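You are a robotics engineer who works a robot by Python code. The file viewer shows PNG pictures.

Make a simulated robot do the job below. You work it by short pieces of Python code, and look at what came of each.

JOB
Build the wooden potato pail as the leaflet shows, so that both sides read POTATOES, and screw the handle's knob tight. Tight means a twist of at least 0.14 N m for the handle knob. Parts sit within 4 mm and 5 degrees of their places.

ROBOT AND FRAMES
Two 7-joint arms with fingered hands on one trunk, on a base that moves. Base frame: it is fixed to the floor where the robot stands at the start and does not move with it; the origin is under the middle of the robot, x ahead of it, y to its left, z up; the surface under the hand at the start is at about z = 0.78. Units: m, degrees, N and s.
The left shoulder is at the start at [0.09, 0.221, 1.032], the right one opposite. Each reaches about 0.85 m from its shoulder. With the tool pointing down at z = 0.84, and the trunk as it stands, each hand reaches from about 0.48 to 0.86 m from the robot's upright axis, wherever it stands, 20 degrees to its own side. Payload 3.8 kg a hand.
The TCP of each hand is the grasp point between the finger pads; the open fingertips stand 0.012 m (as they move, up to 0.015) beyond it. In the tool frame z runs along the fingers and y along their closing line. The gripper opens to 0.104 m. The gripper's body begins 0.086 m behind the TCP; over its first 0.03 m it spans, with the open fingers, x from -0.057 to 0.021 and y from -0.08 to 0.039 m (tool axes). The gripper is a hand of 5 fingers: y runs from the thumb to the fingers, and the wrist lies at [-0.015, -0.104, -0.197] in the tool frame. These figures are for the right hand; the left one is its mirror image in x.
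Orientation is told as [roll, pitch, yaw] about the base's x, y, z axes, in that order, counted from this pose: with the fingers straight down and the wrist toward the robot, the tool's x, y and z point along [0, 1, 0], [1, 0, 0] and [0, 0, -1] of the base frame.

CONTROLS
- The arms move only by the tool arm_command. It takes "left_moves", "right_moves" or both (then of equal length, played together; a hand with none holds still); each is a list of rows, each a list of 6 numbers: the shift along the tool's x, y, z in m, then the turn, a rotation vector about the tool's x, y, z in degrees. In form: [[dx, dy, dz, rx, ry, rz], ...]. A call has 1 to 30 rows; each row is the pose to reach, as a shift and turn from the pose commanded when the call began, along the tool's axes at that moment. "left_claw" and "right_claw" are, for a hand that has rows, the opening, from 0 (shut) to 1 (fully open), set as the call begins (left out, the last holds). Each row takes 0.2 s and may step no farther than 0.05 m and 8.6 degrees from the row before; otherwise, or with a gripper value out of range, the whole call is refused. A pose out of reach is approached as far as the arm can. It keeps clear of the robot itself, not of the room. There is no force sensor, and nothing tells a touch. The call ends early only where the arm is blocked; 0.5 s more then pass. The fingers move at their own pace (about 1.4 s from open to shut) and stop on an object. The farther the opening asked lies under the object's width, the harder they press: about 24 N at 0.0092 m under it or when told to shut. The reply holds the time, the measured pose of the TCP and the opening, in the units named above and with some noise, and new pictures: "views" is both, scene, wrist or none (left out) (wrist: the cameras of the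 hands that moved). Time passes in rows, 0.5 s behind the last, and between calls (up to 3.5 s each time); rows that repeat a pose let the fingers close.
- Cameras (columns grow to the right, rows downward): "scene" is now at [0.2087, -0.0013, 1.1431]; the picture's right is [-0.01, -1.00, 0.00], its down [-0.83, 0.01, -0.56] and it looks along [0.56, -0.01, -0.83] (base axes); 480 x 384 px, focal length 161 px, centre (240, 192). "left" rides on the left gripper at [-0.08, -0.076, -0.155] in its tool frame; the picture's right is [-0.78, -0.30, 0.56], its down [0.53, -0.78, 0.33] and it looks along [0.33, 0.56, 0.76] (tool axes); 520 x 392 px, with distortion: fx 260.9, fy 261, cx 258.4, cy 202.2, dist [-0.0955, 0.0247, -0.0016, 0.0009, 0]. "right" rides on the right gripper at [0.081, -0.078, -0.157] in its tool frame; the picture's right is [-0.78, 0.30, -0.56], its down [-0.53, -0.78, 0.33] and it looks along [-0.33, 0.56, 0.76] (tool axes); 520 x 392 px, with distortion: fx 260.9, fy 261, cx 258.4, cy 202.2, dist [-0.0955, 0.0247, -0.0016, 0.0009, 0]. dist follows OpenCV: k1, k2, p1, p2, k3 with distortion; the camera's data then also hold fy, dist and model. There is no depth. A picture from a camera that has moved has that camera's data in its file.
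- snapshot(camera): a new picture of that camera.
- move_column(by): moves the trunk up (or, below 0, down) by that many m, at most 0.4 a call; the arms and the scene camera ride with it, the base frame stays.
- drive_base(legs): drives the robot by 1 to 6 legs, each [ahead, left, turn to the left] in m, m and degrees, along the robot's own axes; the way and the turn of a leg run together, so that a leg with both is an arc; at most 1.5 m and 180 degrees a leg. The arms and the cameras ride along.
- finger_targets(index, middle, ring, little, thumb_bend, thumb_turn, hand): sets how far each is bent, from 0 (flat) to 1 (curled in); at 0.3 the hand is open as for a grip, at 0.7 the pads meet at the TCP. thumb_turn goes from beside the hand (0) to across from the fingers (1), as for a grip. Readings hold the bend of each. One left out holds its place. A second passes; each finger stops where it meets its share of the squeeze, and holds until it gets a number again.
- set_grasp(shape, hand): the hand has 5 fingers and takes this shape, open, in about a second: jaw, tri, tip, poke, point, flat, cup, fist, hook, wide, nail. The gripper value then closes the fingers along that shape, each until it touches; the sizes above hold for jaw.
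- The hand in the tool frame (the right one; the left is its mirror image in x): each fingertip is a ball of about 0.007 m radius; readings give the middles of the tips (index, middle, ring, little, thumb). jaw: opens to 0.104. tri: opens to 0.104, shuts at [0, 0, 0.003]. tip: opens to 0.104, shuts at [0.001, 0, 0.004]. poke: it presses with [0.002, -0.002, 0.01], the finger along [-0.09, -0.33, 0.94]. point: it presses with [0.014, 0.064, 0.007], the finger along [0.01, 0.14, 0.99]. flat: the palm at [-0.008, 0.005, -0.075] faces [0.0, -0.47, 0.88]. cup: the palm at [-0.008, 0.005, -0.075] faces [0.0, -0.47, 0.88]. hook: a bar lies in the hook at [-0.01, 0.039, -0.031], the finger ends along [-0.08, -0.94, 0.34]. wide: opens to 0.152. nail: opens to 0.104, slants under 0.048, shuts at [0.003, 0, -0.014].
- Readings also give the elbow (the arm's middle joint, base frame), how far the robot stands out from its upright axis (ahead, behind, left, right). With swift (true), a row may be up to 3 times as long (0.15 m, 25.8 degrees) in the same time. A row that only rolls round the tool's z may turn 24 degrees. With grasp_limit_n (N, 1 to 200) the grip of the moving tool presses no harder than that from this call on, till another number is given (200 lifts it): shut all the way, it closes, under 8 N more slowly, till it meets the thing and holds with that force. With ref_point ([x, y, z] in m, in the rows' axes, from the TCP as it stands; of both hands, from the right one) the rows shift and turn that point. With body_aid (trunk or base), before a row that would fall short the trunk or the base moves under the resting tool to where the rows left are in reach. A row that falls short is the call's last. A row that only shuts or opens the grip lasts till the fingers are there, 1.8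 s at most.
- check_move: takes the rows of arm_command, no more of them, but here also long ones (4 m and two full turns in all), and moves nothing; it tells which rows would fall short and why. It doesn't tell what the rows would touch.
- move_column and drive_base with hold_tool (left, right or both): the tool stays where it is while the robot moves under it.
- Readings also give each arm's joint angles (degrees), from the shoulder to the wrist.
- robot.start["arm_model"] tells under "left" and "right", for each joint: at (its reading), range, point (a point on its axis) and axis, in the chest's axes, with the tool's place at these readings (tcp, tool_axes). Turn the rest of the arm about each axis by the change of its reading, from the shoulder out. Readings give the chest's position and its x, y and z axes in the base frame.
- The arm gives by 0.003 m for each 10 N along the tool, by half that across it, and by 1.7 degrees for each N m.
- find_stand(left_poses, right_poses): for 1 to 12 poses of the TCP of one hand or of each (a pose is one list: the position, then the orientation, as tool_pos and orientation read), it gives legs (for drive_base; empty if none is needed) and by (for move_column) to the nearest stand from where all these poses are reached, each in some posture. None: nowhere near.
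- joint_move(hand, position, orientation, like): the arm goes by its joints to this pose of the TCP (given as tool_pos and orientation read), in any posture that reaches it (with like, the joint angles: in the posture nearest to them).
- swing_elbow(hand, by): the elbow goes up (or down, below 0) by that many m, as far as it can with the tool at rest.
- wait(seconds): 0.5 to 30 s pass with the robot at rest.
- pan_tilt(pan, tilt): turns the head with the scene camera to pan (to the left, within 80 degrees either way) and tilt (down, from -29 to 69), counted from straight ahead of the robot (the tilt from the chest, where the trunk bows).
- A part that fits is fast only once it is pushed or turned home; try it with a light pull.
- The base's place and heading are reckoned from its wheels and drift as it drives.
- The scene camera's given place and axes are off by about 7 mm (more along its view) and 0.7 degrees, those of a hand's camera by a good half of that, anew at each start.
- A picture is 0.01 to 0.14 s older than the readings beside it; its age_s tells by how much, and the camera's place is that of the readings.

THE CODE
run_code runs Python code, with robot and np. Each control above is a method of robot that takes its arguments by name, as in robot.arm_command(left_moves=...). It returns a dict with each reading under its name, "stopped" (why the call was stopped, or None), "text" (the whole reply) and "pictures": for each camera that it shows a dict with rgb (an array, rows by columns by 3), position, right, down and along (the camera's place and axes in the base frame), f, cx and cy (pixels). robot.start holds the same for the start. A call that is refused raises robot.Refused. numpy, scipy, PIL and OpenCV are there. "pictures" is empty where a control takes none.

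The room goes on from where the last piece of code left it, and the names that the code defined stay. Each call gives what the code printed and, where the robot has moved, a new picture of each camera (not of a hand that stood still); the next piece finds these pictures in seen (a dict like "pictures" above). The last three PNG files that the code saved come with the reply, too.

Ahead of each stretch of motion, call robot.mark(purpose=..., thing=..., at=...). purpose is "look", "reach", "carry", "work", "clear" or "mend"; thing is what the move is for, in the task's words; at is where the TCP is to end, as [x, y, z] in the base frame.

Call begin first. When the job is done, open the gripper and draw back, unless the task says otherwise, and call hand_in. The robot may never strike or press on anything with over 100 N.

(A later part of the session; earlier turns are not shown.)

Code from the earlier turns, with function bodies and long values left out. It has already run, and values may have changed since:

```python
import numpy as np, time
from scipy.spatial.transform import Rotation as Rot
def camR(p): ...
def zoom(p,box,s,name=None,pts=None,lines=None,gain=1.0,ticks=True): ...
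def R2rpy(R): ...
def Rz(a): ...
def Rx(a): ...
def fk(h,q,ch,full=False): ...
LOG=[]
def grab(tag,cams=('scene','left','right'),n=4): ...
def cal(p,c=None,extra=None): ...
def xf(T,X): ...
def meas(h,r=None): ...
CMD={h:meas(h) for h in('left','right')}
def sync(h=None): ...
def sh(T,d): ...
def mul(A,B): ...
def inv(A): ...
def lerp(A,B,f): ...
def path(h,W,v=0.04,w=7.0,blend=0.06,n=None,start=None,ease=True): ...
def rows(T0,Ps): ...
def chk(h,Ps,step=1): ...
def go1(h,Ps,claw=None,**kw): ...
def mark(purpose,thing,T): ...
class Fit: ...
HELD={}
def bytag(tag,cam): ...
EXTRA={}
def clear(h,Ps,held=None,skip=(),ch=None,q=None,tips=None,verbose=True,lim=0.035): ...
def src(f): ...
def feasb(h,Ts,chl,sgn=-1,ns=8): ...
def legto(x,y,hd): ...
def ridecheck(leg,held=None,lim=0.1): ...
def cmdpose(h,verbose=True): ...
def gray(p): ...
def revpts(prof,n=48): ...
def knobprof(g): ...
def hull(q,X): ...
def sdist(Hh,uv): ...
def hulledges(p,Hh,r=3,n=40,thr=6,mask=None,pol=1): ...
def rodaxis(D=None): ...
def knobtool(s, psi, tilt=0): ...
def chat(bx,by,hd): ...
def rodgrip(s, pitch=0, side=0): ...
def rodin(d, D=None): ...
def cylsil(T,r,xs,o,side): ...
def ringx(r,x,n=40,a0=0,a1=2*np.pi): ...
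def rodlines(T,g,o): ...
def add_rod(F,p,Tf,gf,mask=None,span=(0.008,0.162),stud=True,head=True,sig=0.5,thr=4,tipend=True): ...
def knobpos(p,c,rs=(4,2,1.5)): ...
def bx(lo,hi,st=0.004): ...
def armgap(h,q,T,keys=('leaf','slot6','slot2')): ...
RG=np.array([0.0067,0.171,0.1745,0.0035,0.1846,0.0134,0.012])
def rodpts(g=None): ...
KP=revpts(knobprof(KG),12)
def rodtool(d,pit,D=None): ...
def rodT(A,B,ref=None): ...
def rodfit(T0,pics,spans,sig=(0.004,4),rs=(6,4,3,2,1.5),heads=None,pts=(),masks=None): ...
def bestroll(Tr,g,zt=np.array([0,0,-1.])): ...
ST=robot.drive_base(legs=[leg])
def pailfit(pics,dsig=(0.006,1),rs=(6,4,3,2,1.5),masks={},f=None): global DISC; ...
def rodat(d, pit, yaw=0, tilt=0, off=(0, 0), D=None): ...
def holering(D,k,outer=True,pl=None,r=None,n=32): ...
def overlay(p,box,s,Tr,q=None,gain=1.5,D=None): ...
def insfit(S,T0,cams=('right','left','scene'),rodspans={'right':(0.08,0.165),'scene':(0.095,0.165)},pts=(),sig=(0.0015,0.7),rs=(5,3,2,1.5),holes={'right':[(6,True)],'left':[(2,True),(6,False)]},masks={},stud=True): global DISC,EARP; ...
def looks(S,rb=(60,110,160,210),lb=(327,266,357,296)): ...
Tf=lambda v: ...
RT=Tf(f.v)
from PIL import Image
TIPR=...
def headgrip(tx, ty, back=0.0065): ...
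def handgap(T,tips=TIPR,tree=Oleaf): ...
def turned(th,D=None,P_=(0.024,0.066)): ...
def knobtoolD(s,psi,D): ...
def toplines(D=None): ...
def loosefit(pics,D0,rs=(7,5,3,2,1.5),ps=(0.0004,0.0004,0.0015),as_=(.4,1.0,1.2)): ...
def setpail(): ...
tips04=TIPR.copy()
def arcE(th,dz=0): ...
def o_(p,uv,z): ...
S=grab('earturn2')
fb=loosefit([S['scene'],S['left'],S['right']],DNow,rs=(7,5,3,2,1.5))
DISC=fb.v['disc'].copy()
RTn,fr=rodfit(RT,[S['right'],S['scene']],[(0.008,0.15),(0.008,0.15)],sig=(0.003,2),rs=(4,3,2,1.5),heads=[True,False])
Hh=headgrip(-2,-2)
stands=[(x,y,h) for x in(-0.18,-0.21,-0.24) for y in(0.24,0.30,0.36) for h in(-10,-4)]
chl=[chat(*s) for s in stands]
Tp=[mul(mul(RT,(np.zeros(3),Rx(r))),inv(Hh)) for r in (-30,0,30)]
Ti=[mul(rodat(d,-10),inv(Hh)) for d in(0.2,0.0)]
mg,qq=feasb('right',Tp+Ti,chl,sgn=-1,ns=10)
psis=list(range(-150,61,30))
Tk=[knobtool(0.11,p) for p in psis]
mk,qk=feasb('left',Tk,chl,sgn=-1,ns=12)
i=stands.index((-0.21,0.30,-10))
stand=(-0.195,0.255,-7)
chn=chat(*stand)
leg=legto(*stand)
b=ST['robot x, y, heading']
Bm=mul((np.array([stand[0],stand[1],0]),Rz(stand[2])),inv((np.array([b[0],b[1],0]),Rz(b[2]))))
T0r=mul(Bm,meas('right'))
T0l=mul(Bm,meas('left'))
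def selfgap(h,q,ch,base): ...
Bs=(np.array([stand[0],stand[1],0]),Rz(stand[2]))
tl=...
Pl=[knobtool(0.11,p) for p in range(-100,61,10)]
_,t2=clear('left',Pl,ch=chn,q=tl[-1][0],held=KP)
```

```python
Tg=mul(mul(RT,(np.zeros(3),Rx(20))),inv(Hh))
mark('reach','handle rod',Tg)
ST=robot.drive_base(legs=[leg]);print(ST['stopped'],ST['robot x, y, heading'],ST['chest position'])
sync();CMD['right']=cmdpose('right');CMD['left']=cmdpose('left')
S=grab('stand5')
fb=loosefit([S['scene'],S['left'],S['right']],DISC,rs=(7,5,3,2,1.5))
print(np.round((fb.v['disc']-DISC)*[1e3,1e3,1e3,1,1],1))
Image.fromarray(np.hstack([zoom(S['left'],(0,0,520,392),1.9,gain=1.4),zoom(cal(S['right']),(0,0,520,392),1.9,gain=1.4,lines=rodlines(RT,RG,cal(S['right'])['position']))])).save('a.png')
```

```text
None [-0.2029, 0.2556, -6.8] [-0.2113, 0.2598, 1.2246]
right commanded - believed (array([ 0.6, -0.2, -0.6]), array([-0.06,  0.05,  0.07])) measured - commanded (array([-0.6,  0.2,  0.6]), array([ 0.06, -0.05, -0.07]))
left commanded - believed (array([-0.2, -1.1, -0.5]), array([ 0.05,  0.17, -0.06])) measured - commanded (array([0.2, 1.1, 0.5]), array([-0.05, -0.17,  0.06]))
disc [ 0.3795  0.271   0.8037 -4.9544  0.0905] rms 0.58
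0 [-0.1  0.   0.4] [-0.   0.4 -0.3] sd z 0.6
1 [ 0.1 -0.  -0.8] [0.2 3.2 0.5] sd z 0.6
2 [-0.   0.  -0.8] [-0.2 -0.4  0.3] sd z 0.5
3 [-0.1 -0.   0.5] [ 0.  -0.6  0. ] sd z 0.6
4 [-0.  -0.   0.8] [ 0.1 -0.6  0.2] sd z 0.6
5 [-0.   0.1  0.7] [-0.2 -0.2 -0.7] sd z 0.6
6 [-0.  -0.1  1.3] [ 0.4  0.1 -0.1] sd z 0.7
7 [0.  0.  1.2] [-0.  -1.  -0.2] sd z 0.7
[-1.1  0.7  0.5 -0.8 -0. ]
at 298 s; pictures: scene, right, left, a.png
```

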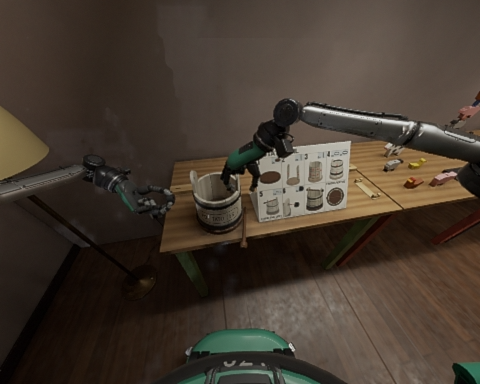

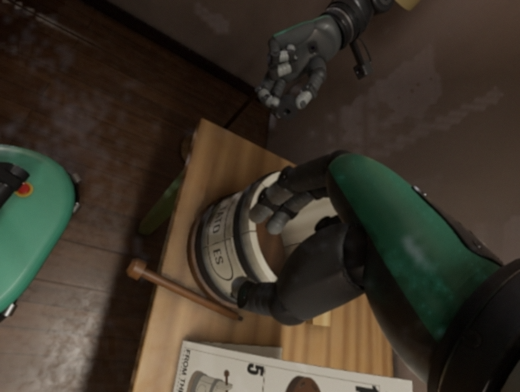

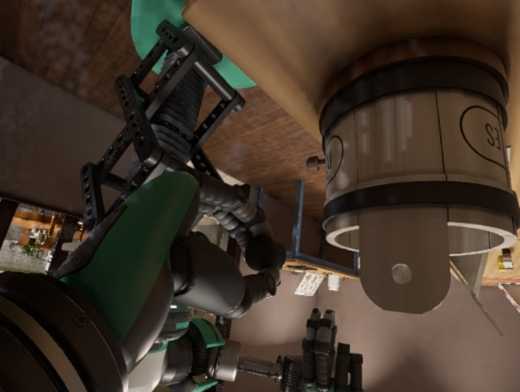

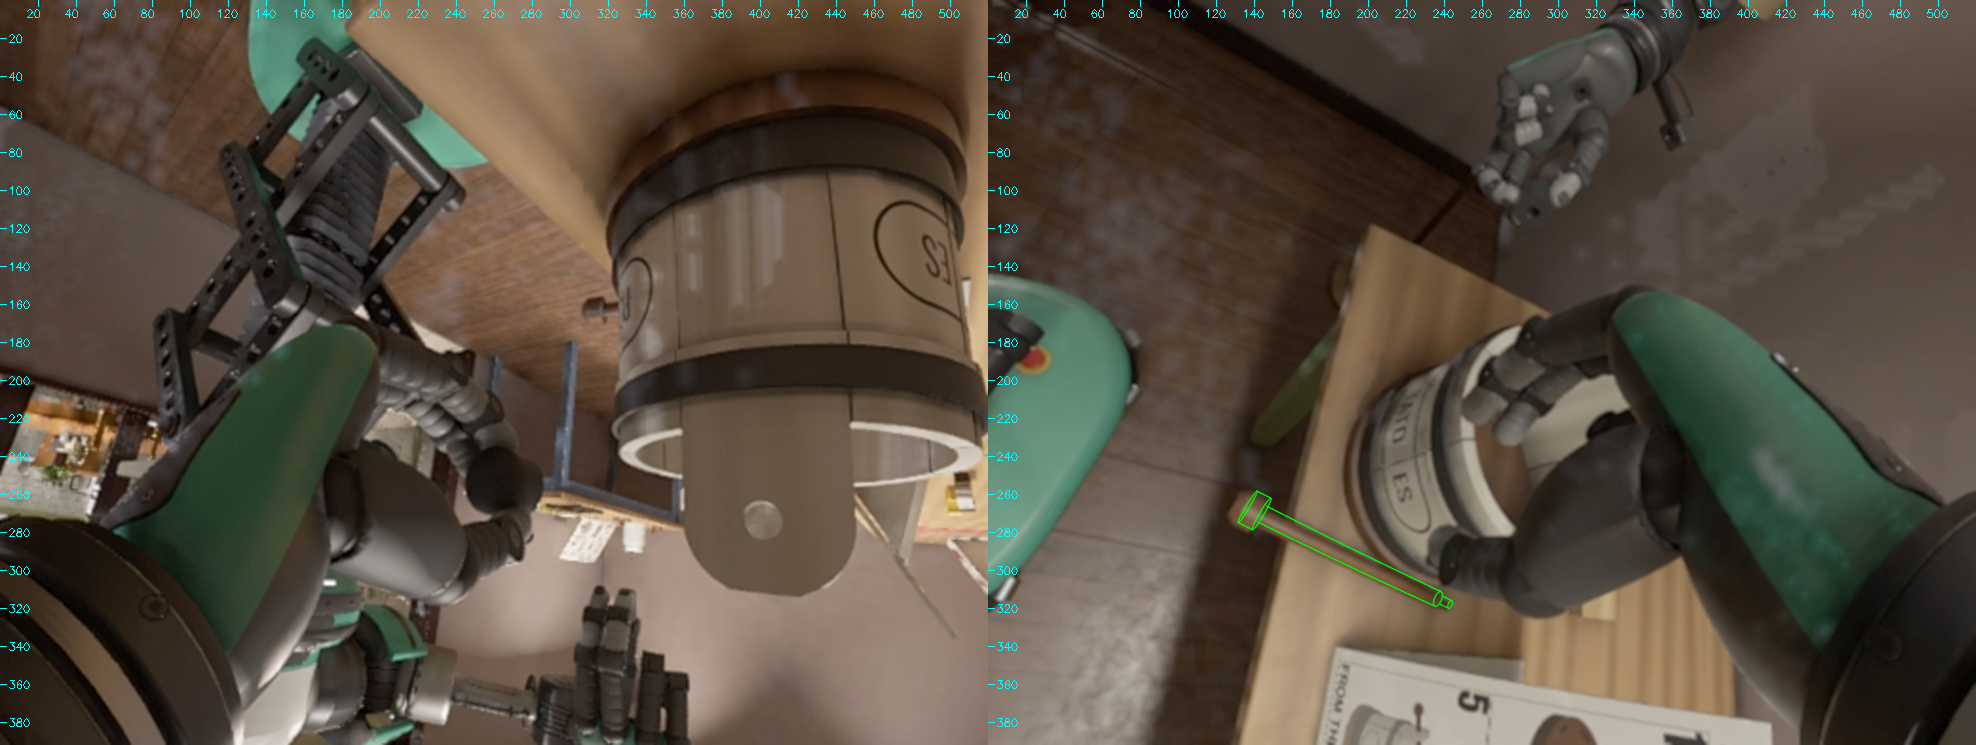

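```python
dD=fb.v['disc']-DISC
RTs=sh(RT,[-0.001,0.0,0])
Tg=mul(mul(RTs,(np.zeros(3),Rx(20))),inv(Hh))
Tpre=mul(Tg,(np.array([0.0,0,-0.028]),np.eye(3)))
Tm=sh(Tpre,[0.012,-0.01,0.09])
P1=path('right',[Tm,Tpre],v=0.03,w=8,blend=0.04)
_,tr=clear('right',P1,tips=tips04,lim=0.06)
print(chk('right',P1+[Tg]))
print(R2rpy(Tg[1]),Tg[0],len(P1))
```

```text
right 18 rows; ik err 0.0 q end [  66.   17. -126.  106.   -6.  -81.  -35.] | rod-f0 7@15, table-f1 46@15, slot5-f1 54@5, slot4-f1 54@5, hoopN-f1 55@6
every row is in reach
right fingertips at the last pose, as now bent (base frame): [[0.218, 0.193, 0.755], [0.222, 0.21, 0.761], [0.167, 0.225, 0.802], [0.163, 0.237, 0.807], [0.217, 0.182, 0.811]]
[-82.4896  69.9032  84.4061] [0.2151 0.1929 0.7843] 18
at 298 s; pictures: scene
```

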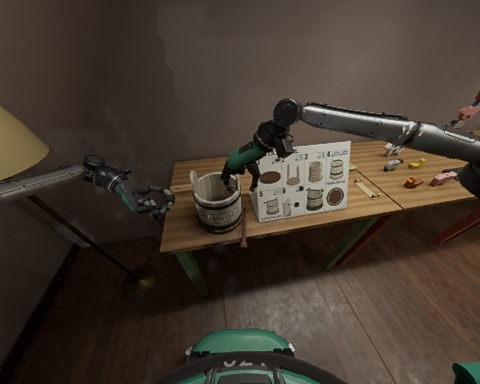

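```python
Tpre=mul(Tg,(np.array([0.0,0,-0.036]),np.eye(3)))
Tm=sh(Tpre,[0.006,-0.006,0.09])
P1=path('right',[Tm,Tpre],v=0.03,w=8,blend=0.04)
_,tr=clear('right',P1,tips=tips04,lim=0.06)
t=chk('right',P1+[Tg]);print(t)
if t.startswith('every'):
    mark('reach','handle rod',Tg)
    go1('right',P1)
    S=grab('prepick5')
    print(ST['right_fingertips'],ST['chest position'])
    q=cal(S['right']);Image.fromarray(np.hstack([overlay(S['right'],(130,100,330,300),5,RTs),overlay(S['left'],(250,120,350,220),10,RTs)])).save('a.png')
```

```text
right 18 rows; ik err 0.0 q end [  67.   16. -128.  107.   -5.  -82.  -34.] | rod-f0 17@15, table-f1 55@16, slot4-f1 58@5, slot5-f1 58@5, hoopN-f1 60@6
every row is in reach
right fingertips at the last pose, as now bent (base frame): [[0.218, 0.193, 0.755], [0.222, 0.21, 0.761], [0.167, 0.225, 0.802], [0.163, 0.237, 0.807], [0.217, 0.182, 0.811]]
t 301.8 stopped None base [-0.2025, 0.2553, -6.8] chest [-0.2107, 0.2581, 1.2239]
  right [0.1812, 0.2017, 0.786] [-82.4, 70.1, 84.4] open 0.0416 err mm [1.2 1.  0.1] deg [-0.2  0.  -0.1] q [70.2, 13.3, -130.7, 107.2, -2.6, -83.0, -30.6]
[[0.0085, 0.0274, 0.0036], [-0.0096, 0.0278, 0.0042], [-0.0256, -0.0067, -0.0551], [-0.0357, -0.0078, -0.0621], [0.0005, -0.0293, 0.0031]] [-0.2107, 0.2581, 1.2239]
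at 302 s; pictures: scene, right, a.png
```

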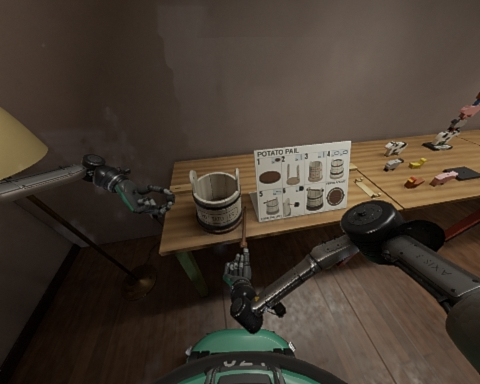

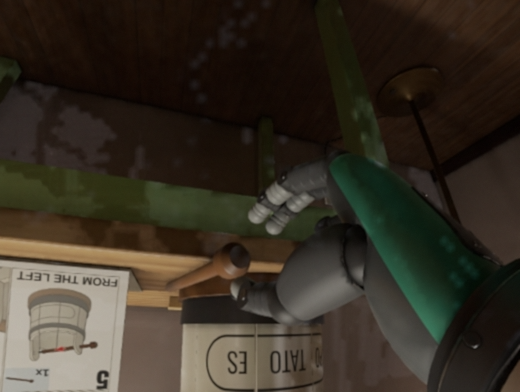

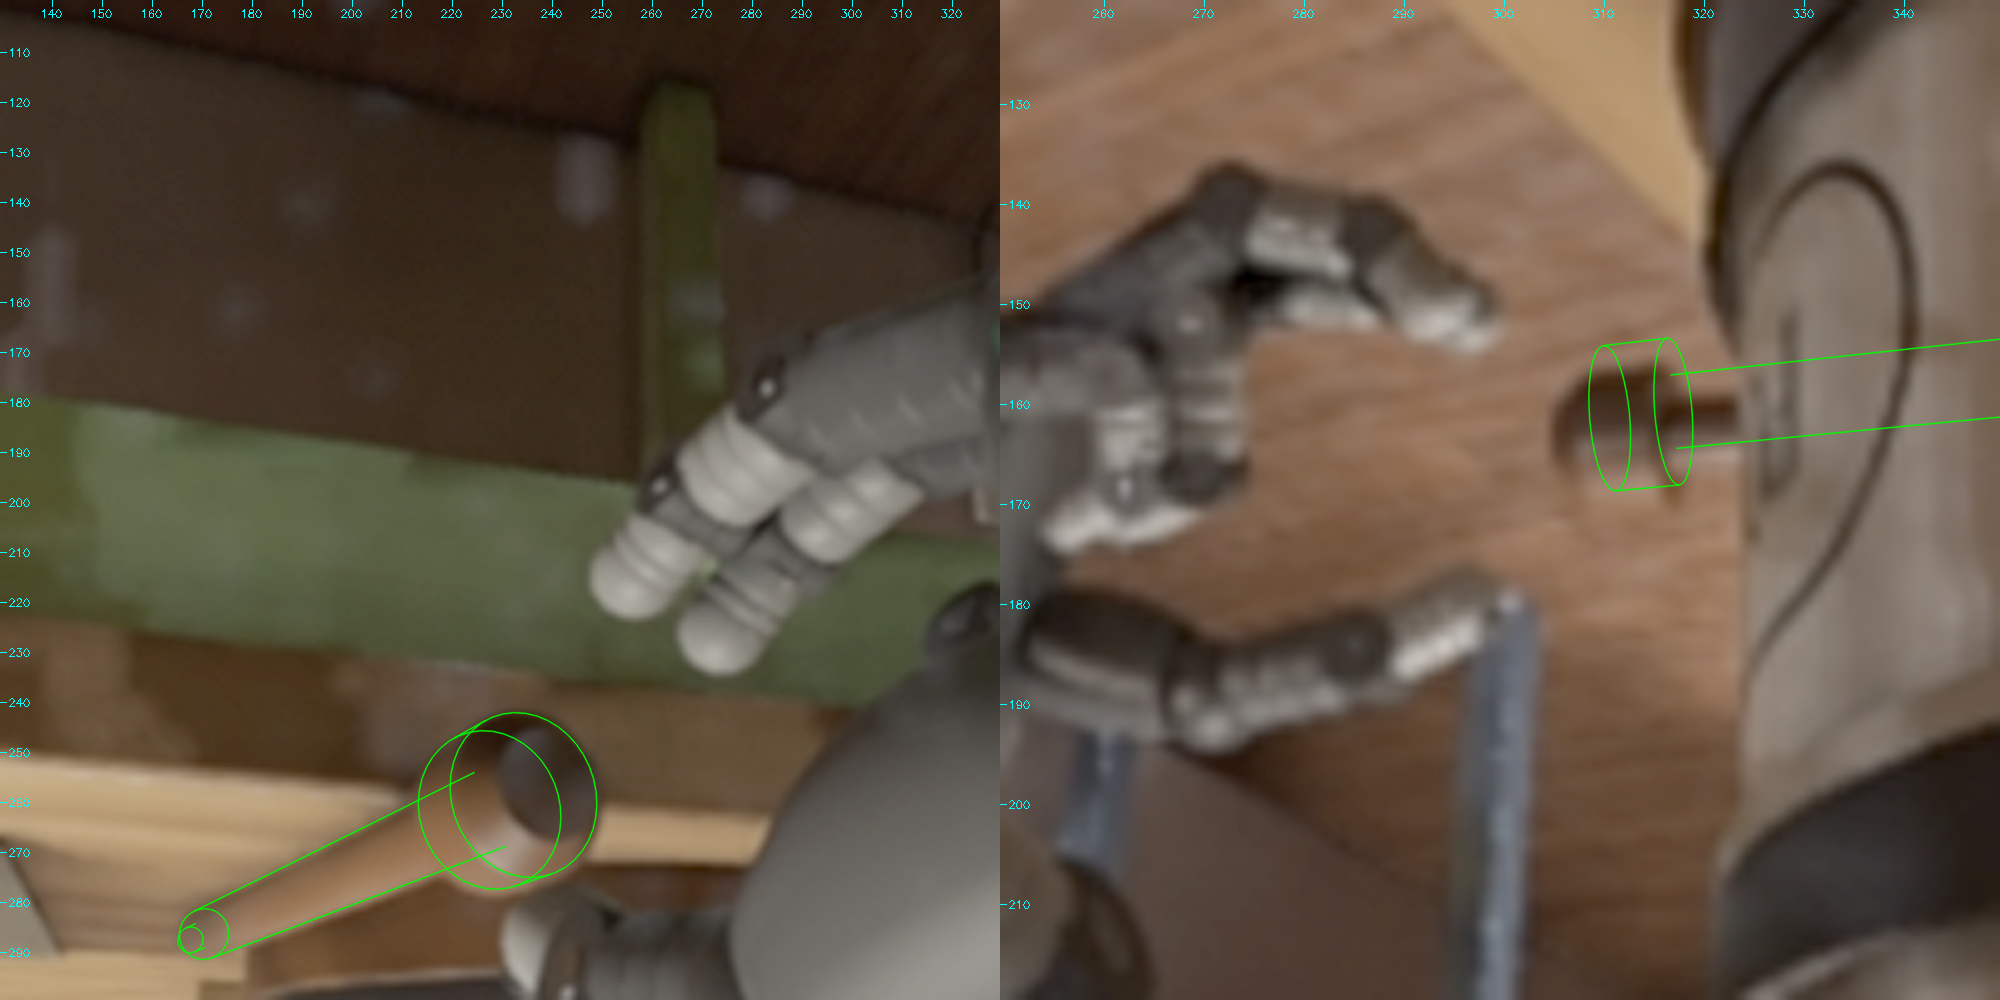

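```python
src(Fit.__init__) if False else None
Tr=meas('right');tipsW=xf(Tr,np.array(ST['right_fingertips']))
def ball(c,r,o,n=24):
    d=c-o;d/=np.linalg.norm(d);a=np.cross(d,[0,0,1.]);a/=np.linalg.norm(a);b=np.cross(d,a);t=np.linspace(0,2*np.pi,n);return c+r*(np.outer(np.cos(t),a)+np.outer(np.sin(t),b))
RTn,fr=rodfit(RTs,[S['right'],bytag('stand5','right')],[(0.03,0.165),(0.008,0.15)],sig=(0.002,0.7),rs=(3,2,1.5),heads=[True,True])
print(RTn[0],np.degrees(np.arctan2(RTn[1][1,0],RTn[1][0,0])),np.degrees(RTn[1][2,0]))
ims=[]
for c,box,s in(('right',(160,190,300,310),7),('left',(270,135,330,195),14)):
    q=cal(S[c]);o=q['position']
    ims.append(zoom(q,box,s,gain=1.6,lines=rodlines(RTn,RG,o)+[(ball(t,0.007,o),1) for t in tipsW[[0,1,4]]]))
Image.fromarray(np.hstack(ims)).save('a.png')
print(xf(inv(Tr),xf(RTn,[[-0.0065,0,0],[0.18,0,0]])))
```

```text
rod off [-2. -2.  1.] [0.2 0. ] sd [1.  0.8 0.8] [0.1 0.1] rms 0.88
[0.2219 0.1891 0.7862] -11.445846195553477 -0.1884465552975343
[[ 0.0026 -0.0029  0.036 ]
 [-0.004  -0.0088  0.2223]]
at 302 s; pictures: a.png
```

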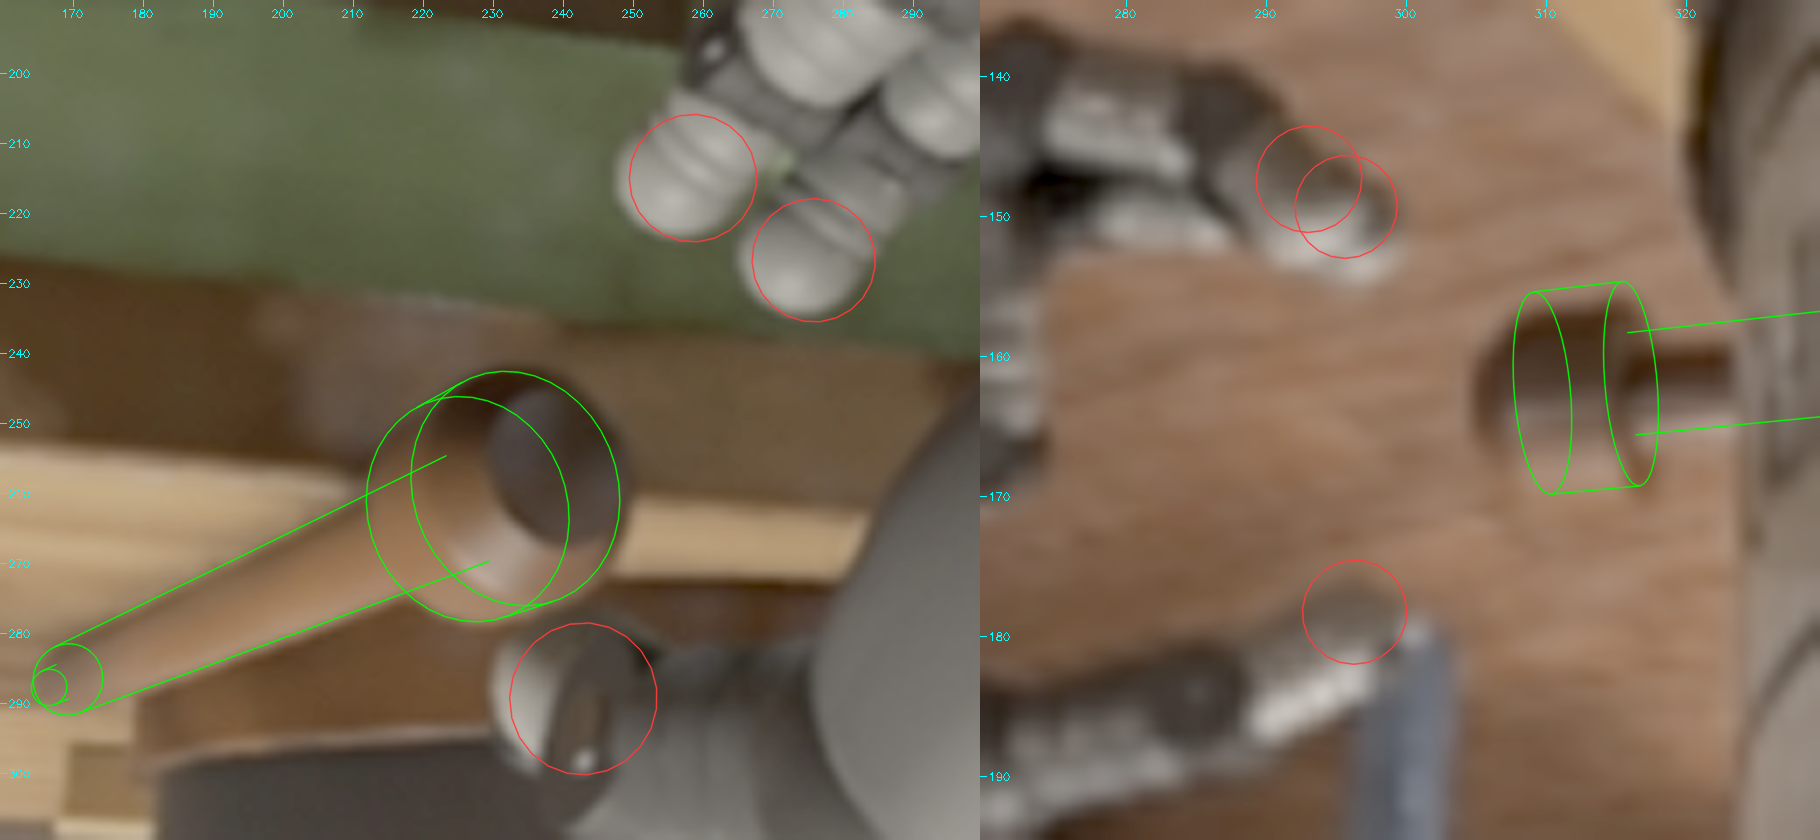

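```python
CMD['right']=cmdpose('right')
Tr=meas('right')
cpt=xf(inv(Tr),xf(RTn,[-0.007,0,0]))+[-0.0005,0,0]
dl=cpt-np.array([0,0.001,0.0035]);print(dl)
Tg=mul(CMD['right'],(dl,np.eye(3)))
Tmid=mul(CMD['right'],(dl*[1,1,0.45],np.eye(3)))
mark('reach','handle rod',Tg)
go1('right',path('right',[Tmid,Tg],n=5,blend=0.01),claw=0.36)
S=grab('atgrip5')
Tr=meas('right');print(xf(inv(Tr),xf(RTn,[-0.007,0,0])),ST['right_fingertips'])
def gripview(S,RTx,name='a.png',lb=(285,135,345,195)):
    Tr=meas('right');tipsW=xf(Tr,np.array(ST['right_fingertips']));ims=[]
    for c,box,s in(('right',(160,190,300,310),7),('left',lb,14)):
        q=cal(S[c]);o=q['position']
        ims.append(zoom(q,box,s,gain=1.6,lines=rodlines(RTx,RG,o)+[(ball(t,0.007,o),1) for t in tipsW[[0,1,4]]]))
    Image.fromarray(np.hstack(ims)).save(name)
gripview(S,RTn)
```

```text
right commanded - believed (array([ 0.2, -0.1,  0. ]), array([ 0.,  0., -0.])) measured - commanded (array([1. , 1.1, 0. ]), array([-0.2 ,  0.05, -0.09]))
[ 0.0021 -0.0039  0.032 ]
t 303.7 stopped None base [-0.2025, 0.2553, -6.8] chest [-0.21, 0.2591, 1.2252]
  right [0.2106, 0.1893, 0.7889] [-82.3, 70.2, 84.4] open 0.0376 err mm [-0.1 -1.   1.4] deg [-0.3  0.1 -0.2] q [70.2, 16.6, -127.5, 104.8, -3.2, -77.8, -34.1]
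[-0.0012  0.003   0.0042] [[0.0094, 0.0258, 0.0038], [-0.0087, 0.0256, 0.0044], [-0.024, -0.0063, -0.0555], [-0.0357, -0.0078, -0.0621], [0.0006, -0.0272, 0.0024]]
at 304 s; pictures: scene, right, a.png
```

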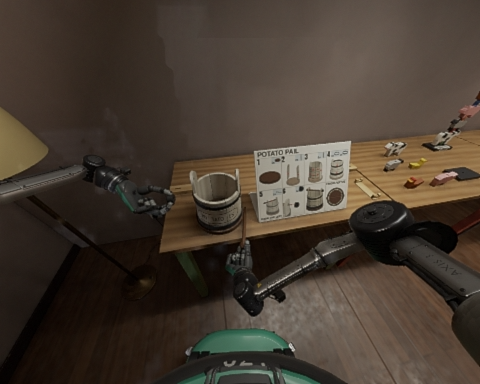

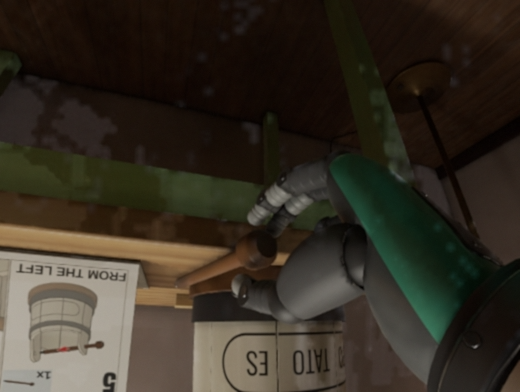

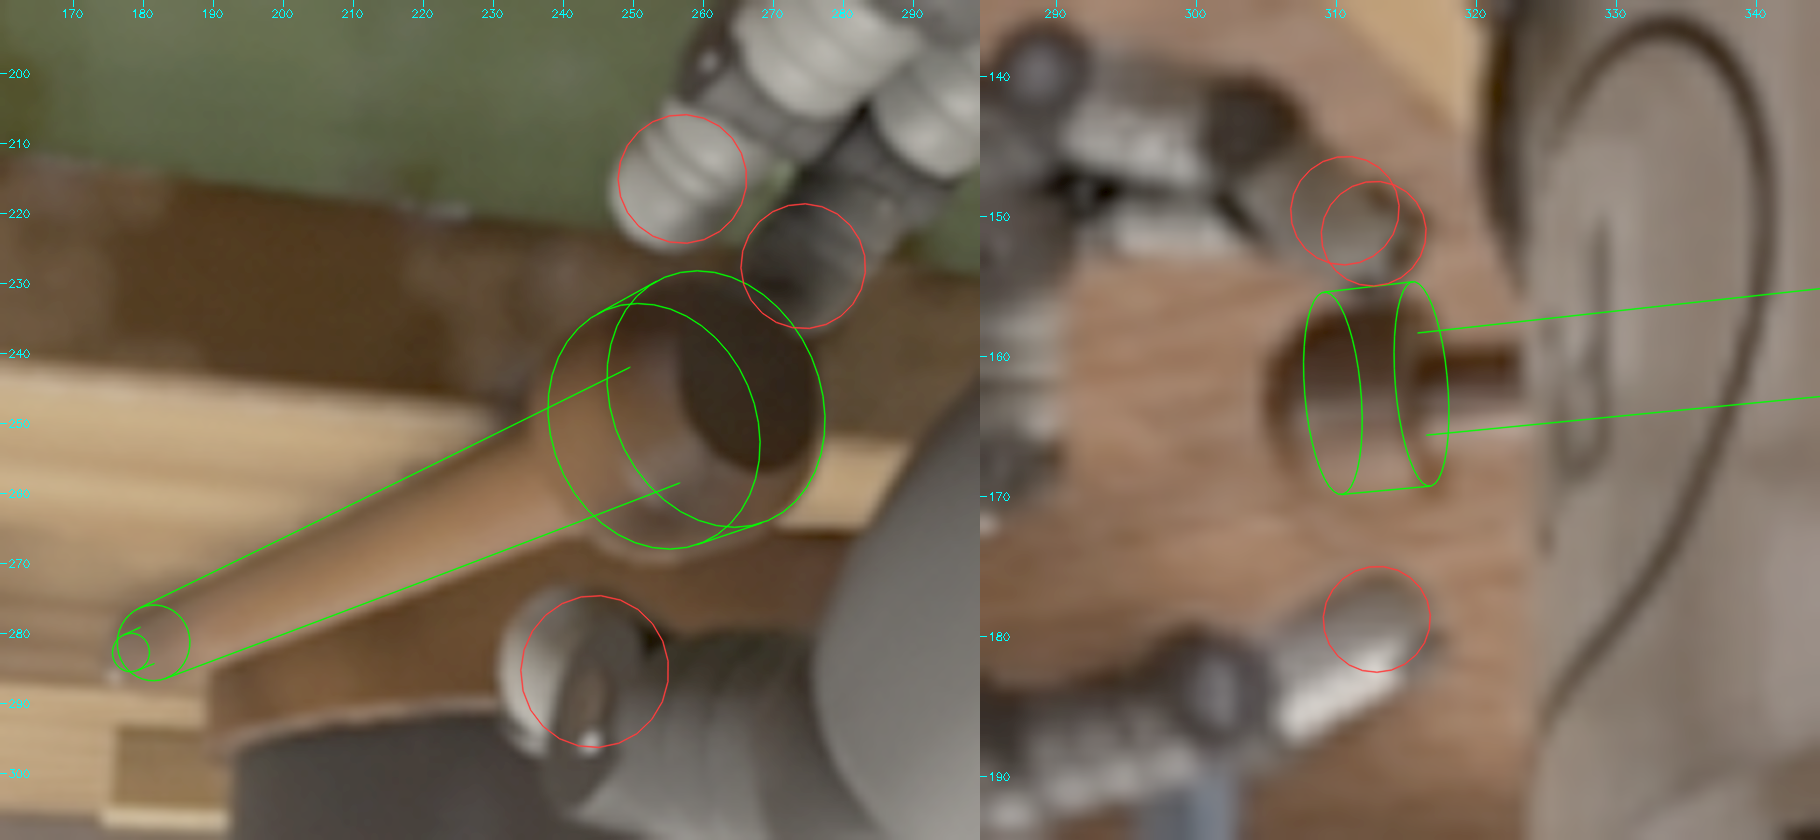

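```python
Tg=mul(CMD['right'],(np.array([-0.0004,0.0012,0.0003]),np.eye(3)))
mark('reach','handle rod',Tg)
go1('right',[Tg]*4,claw=0.12)
print(ST['right_fingertips'],ST['right_bend'])
S=grab('grip5')
gripview(S,RTn)
```

```text
t 305.0 stopped None base [-0.2025, 0.2553, -6.8] chest [-0.2101, 0.259, 1.2252]
  right [0.212, 0.1909, 0.7875] [-82.6, 70.1, 84.3] open 0.0211 err mm [ 0.8 -0.1  1. ] deg [-0.2 -0.   0. ] q [70.0, 16.4, -127.4, 104.4, -3.2, -77.8, -34.1]
[[0.0095, 0.0169, 0.002], [-0.009, 0.0182, 0.0031], [-0.0236, -0.0071, -0.0617], [-0.036, -0.0065, -0.0669], [0.001, -0.0165, 0.0019]] [0.63, 0.62, 0.99, 1.0, 0.62, 1.0]
at 305 s; pictures: scene, right, a.png
```

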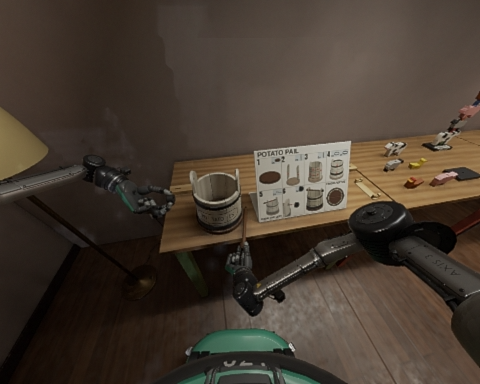

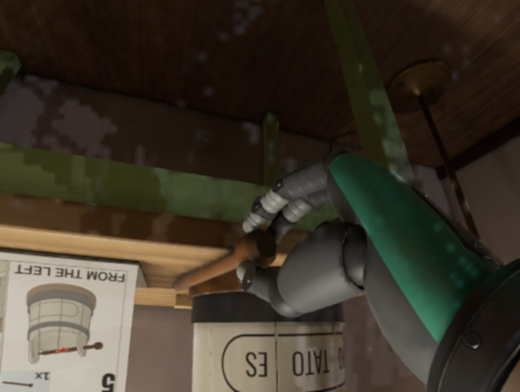

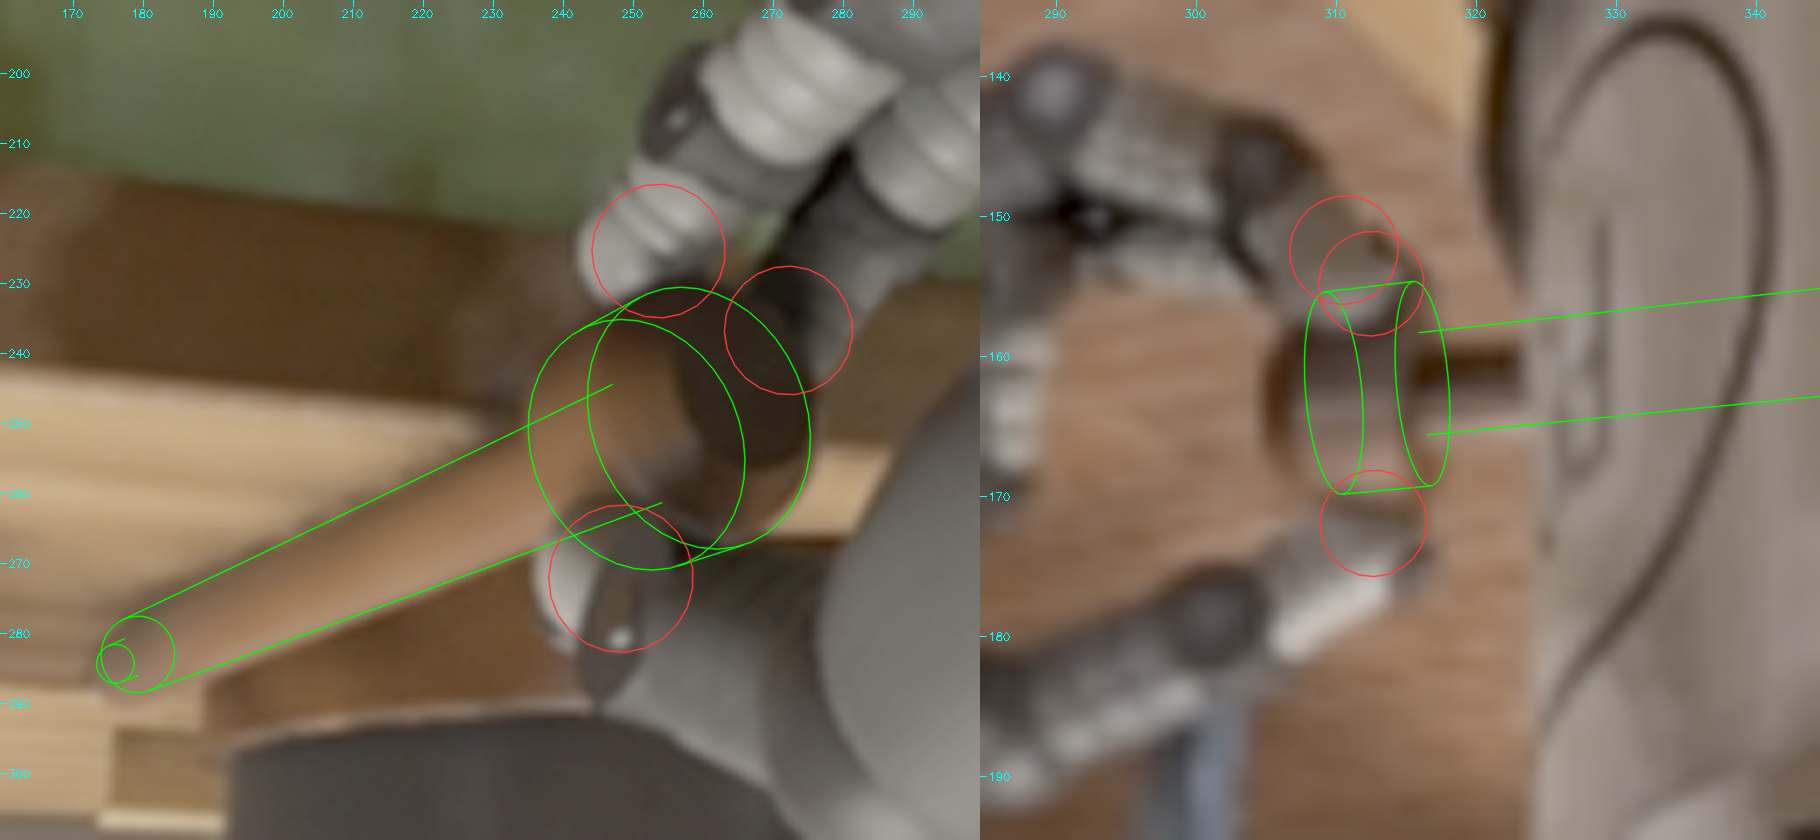

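```python
HELD['right']=mul(inv(meas('right')),RTn);H5a=HELD['right']
Tl=sh(CMD['right'],[-0.002,-0.006,0.032])
mark('carry','handle rod',Tl)
go1('right',path('right',[Tl],n=5))
print(ST['right_fingertips'])
S=grab('lift5')
Tx=mul(meas('right'),HELD['right'])
gripview(S,Tx,lb=(285,150,345,210))
```

```text
t 306.3 stopped None base [-0.2025, 0.2553, -6.8] chest [-0.2101, 0.259, 1.2252]
  right [0.2089, 0.1862, 0.8183] [-81.8, 70.2, 84.9] open 0.0204 err mm [-0.3  1.2 -0.2] deg [-0.3  0.3 -0.2] q [73.2, 19.4, -126.1, 111.2, -1.3, -80.0, -36.3]
[[0.0069, 0.0171, 0.005], [-0.0075, 0.0182, 0.0036], [-0.0255, -0.0054, -0.0641], [-0.0373, -0.0059, -0.0697], [0.001, -0.0165, 0.0019]]
at 306 s; pictures: scene, right, a.png
```

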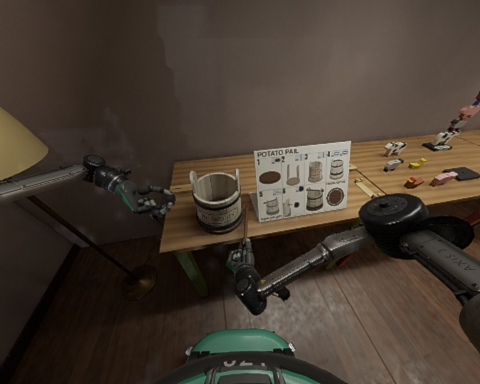

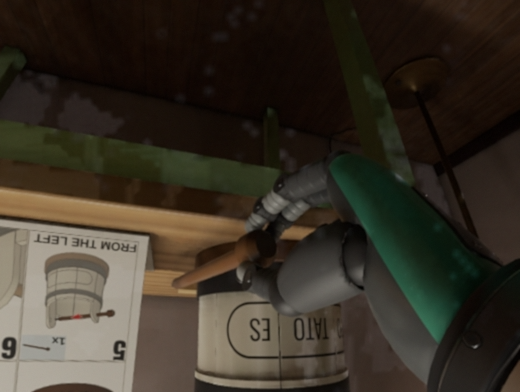

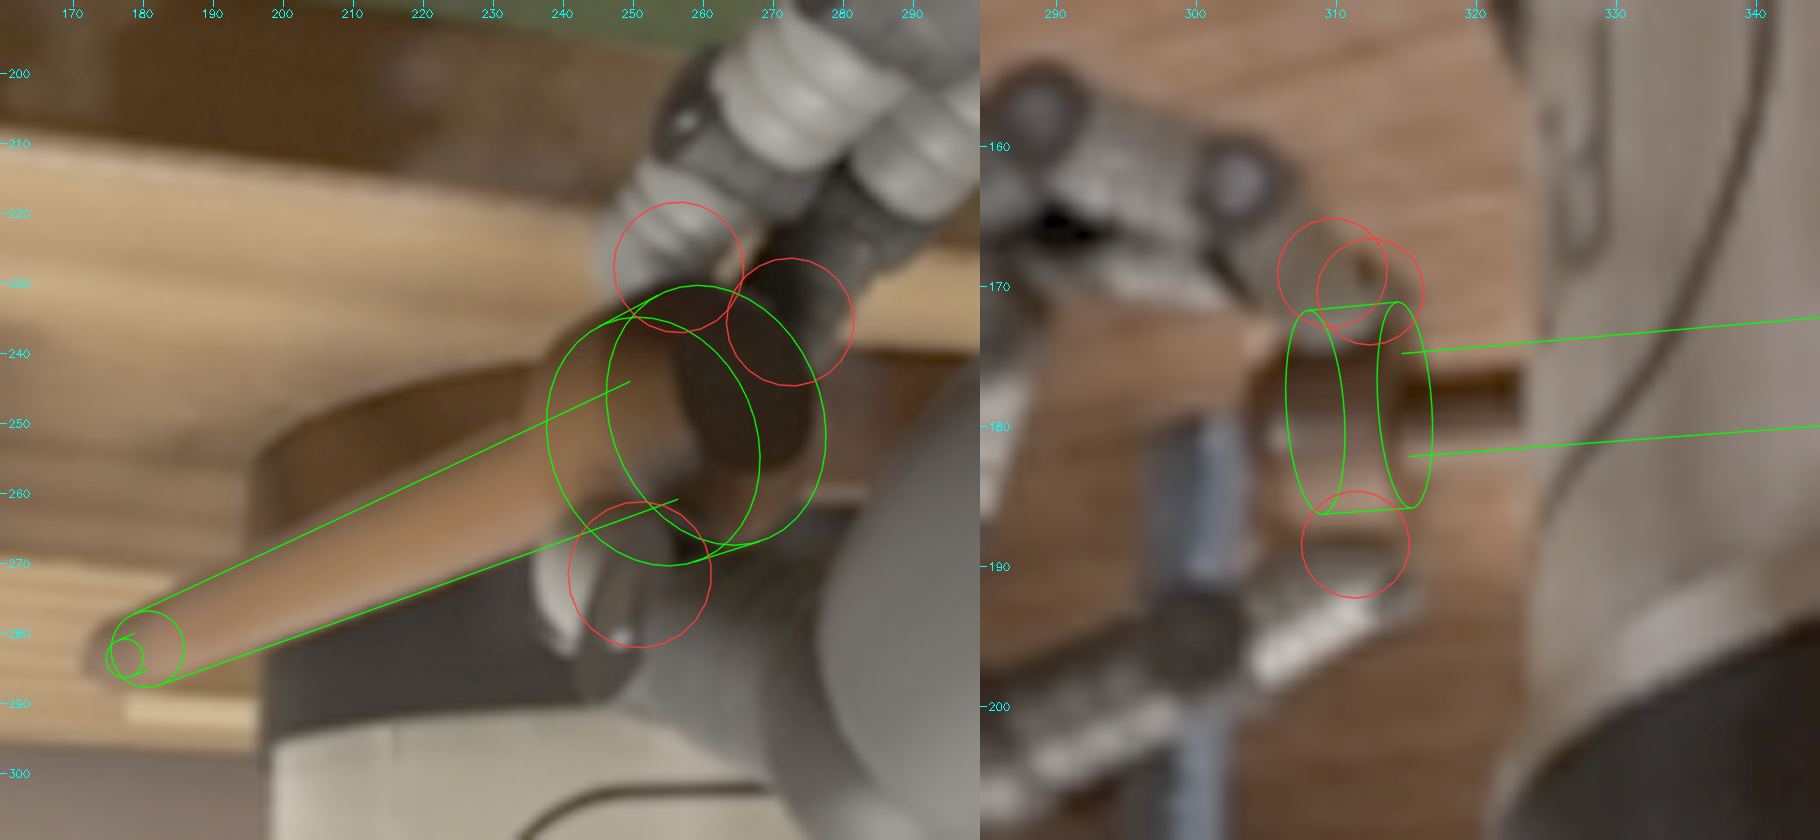

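```python
def camT(p):
    R=camR(p);U,_,Vt=np.linalg.svd(R);return (np.array(p['position'],float),(U@Vt).T)
MOUNT={}
for h in('left','right'):
    Ms=[mul(inv(meas(h,p['st'])),camT(p)) for p in LOG if p['cam']==h and h+'_tool_pos' in p.get('st',{})]
    pp=np.median([m[0] for m in Ms],0);RR=Rot.from_matrix([m[1] for m in Ms]).mean().as_matrix();MOUNT[h]=(pp,RR);print(h,len(Ms),pp,np.std([m[0] for m in Ms[-20:]],0))
def toolof(p): return mul(camT(p),inv(MOUNT[p['cam']]))
Tx=mul(toolof(S['right']),H5a)
Tx,fr=rodfit(Tx,[S['right']],[(0.03,0.165)],sig=(0.0012,1.0),rs=(4,3,2,1.5),heads=[False])
HELD['right']=mul(inv(toolof(S['right'])),Tx);Hr=HELD['right'];print(Hr[0],Hr[1][:,0])
# rod frame with z toward the tool's -y
def normheld(H):
    a=H[1][:,0];y=np.cross([0,-1.,0],a);y/=np.linalg.norm(y);return (H[0],np.c_[a,y,np.cross(a,y)])
Hr=HELD['right']=normheld(Hr)
gripview(S,Tx,lb=(285,150,345,210))
DISC=np.array([0.380,0.2707,0.8031,-4.5,DISC[4]]);setpail();EXTRA.pop('rod',None)
Tl=CMD['right'];Tend=mul(rodat(0.205,-10),inv(Hr))
tipH=xf(Hr,[RG[4],0,0]);tipL=xf(Tl,tipH);tipE=xf(Tend,tipH);print(tipL,tipE)
def swing(s):
    R=lerp(Tl,Tend,s**1.3)[1]
    tip=tipL+(tipE-tipL)*np.array([min(1,1.5*s),s**4,np.sin(min(1,1.45*s)*np.pi/2)])+np.array([-0.018,-0.008,0])*np.sin(np.pi*s)
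    return (tip-R@tipH,R)
P2=path('right',[swing(s) for s in np.linspace(0,1,13)[1:]],v=0.022,w=5.5,blend=0.02)
_,tr2=clear('right',P2,tips=TIPR,held=rodpts(),lim=0.05)
print([np.round(t[0]).astype(int).tolist() for t in tr2[::2]])
P3=[mul(rodat(d,-10),inv(Hr)) for d in (0.1,0.0)]
print(robot.check_move(right_moves=rows(CMD['right'],P2+P3))['text'])
Pl=path('left',[knobtool(0.155,-110)],n=len(P2));clear('left',Pl,held=KP,lim=0.06);print(chk('left',Pl))
```

```text
left 125 [-0.0795 -0.0766 -0.1545] [0.0011 0.0009 0.0006]
right 87 [ 0.0811 -0.0778 -0.1566] [0.0009 0.0007 0.0007]
rod off [-0.  -2.5  1.5] [0.4 0.9] sd [1.2 0.9 0.8] [0.3 0.5] rms 0.69
[ 0.003  -0.0026  0.0101] [-0.0466 -0.0181  0.9988]
[0.3998 0.1455 0.8173] [0.3717 0.1651 0.9928]
right 23 rows; ik err 0.023 q end [  88.   50. -105.   59.  -26.   67. -109.] | hoopW-held 18@0, slot6-held 21@22, slot5-held 26@0, leaf-held 30@4, leaf-f0 35@22, slot7-held 35@0, hoopN-held 37@5, table-held 40@0, table-f0 43@0
[[72, 22, -125, 113, -3, -80, -38], [73, 30, -124, 122, -7, -79, -45], [75, 43, -124, 131, -13, -73, -54], [78, 58, -125, 138, -18, -59, -64], [81, 75, -124, 140, -18, -38, -77], [84, 86, -120, 137, -7, -17, -97], [115, 88, -146, 130, 62, -5, -171], [117, 85, -144, 118, -32, 17, -80], [103, 78, -127, 104, -24, 31, -93], [96, 69, -117, 89, -22, 44, -100], [91, 57, -110, 71, -24, 58, -106], [88, 50, -105, 59, -26, 67, -109]]
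right hand would fall short: row 23, 25 (row 23: joint 1, 2 at its end (1 is at the shoulder); short by 0.004 m and 1.0 degrees; another posture of the arm reaches the last pose; with body_aid the robot looks for a place from which the rows are in reach)
right fingertips at the last pose, as now bent (base frame): [[0.381, 0.178, 0.974], [0.365, 0.18, 0.971], [0.336, 0.115, 0.991], [0.323, 0.111, 0.99], [0.368, 0.178, 1.007]]
left 23 rows; ik err 0.0 q end [  71.   39.  -63.   38.  123. -100.  100.] | slot2-held 50@14, slot2-f0 54@16, slot3-held 59@10, slot3-f0 60@11, hoopN-f0 60@15
every row is in reach
left fingertips at the last pose, as now bent (base frame): [[0.394, 0.421, 0.974], [0.379, 0.423, 0.98], [0.376, 0.493, 1.006], [0.365, 0.498, 1.01], [0.399, 0.423, 1.008]]
at 306 s; pictures: scene, a.png
```

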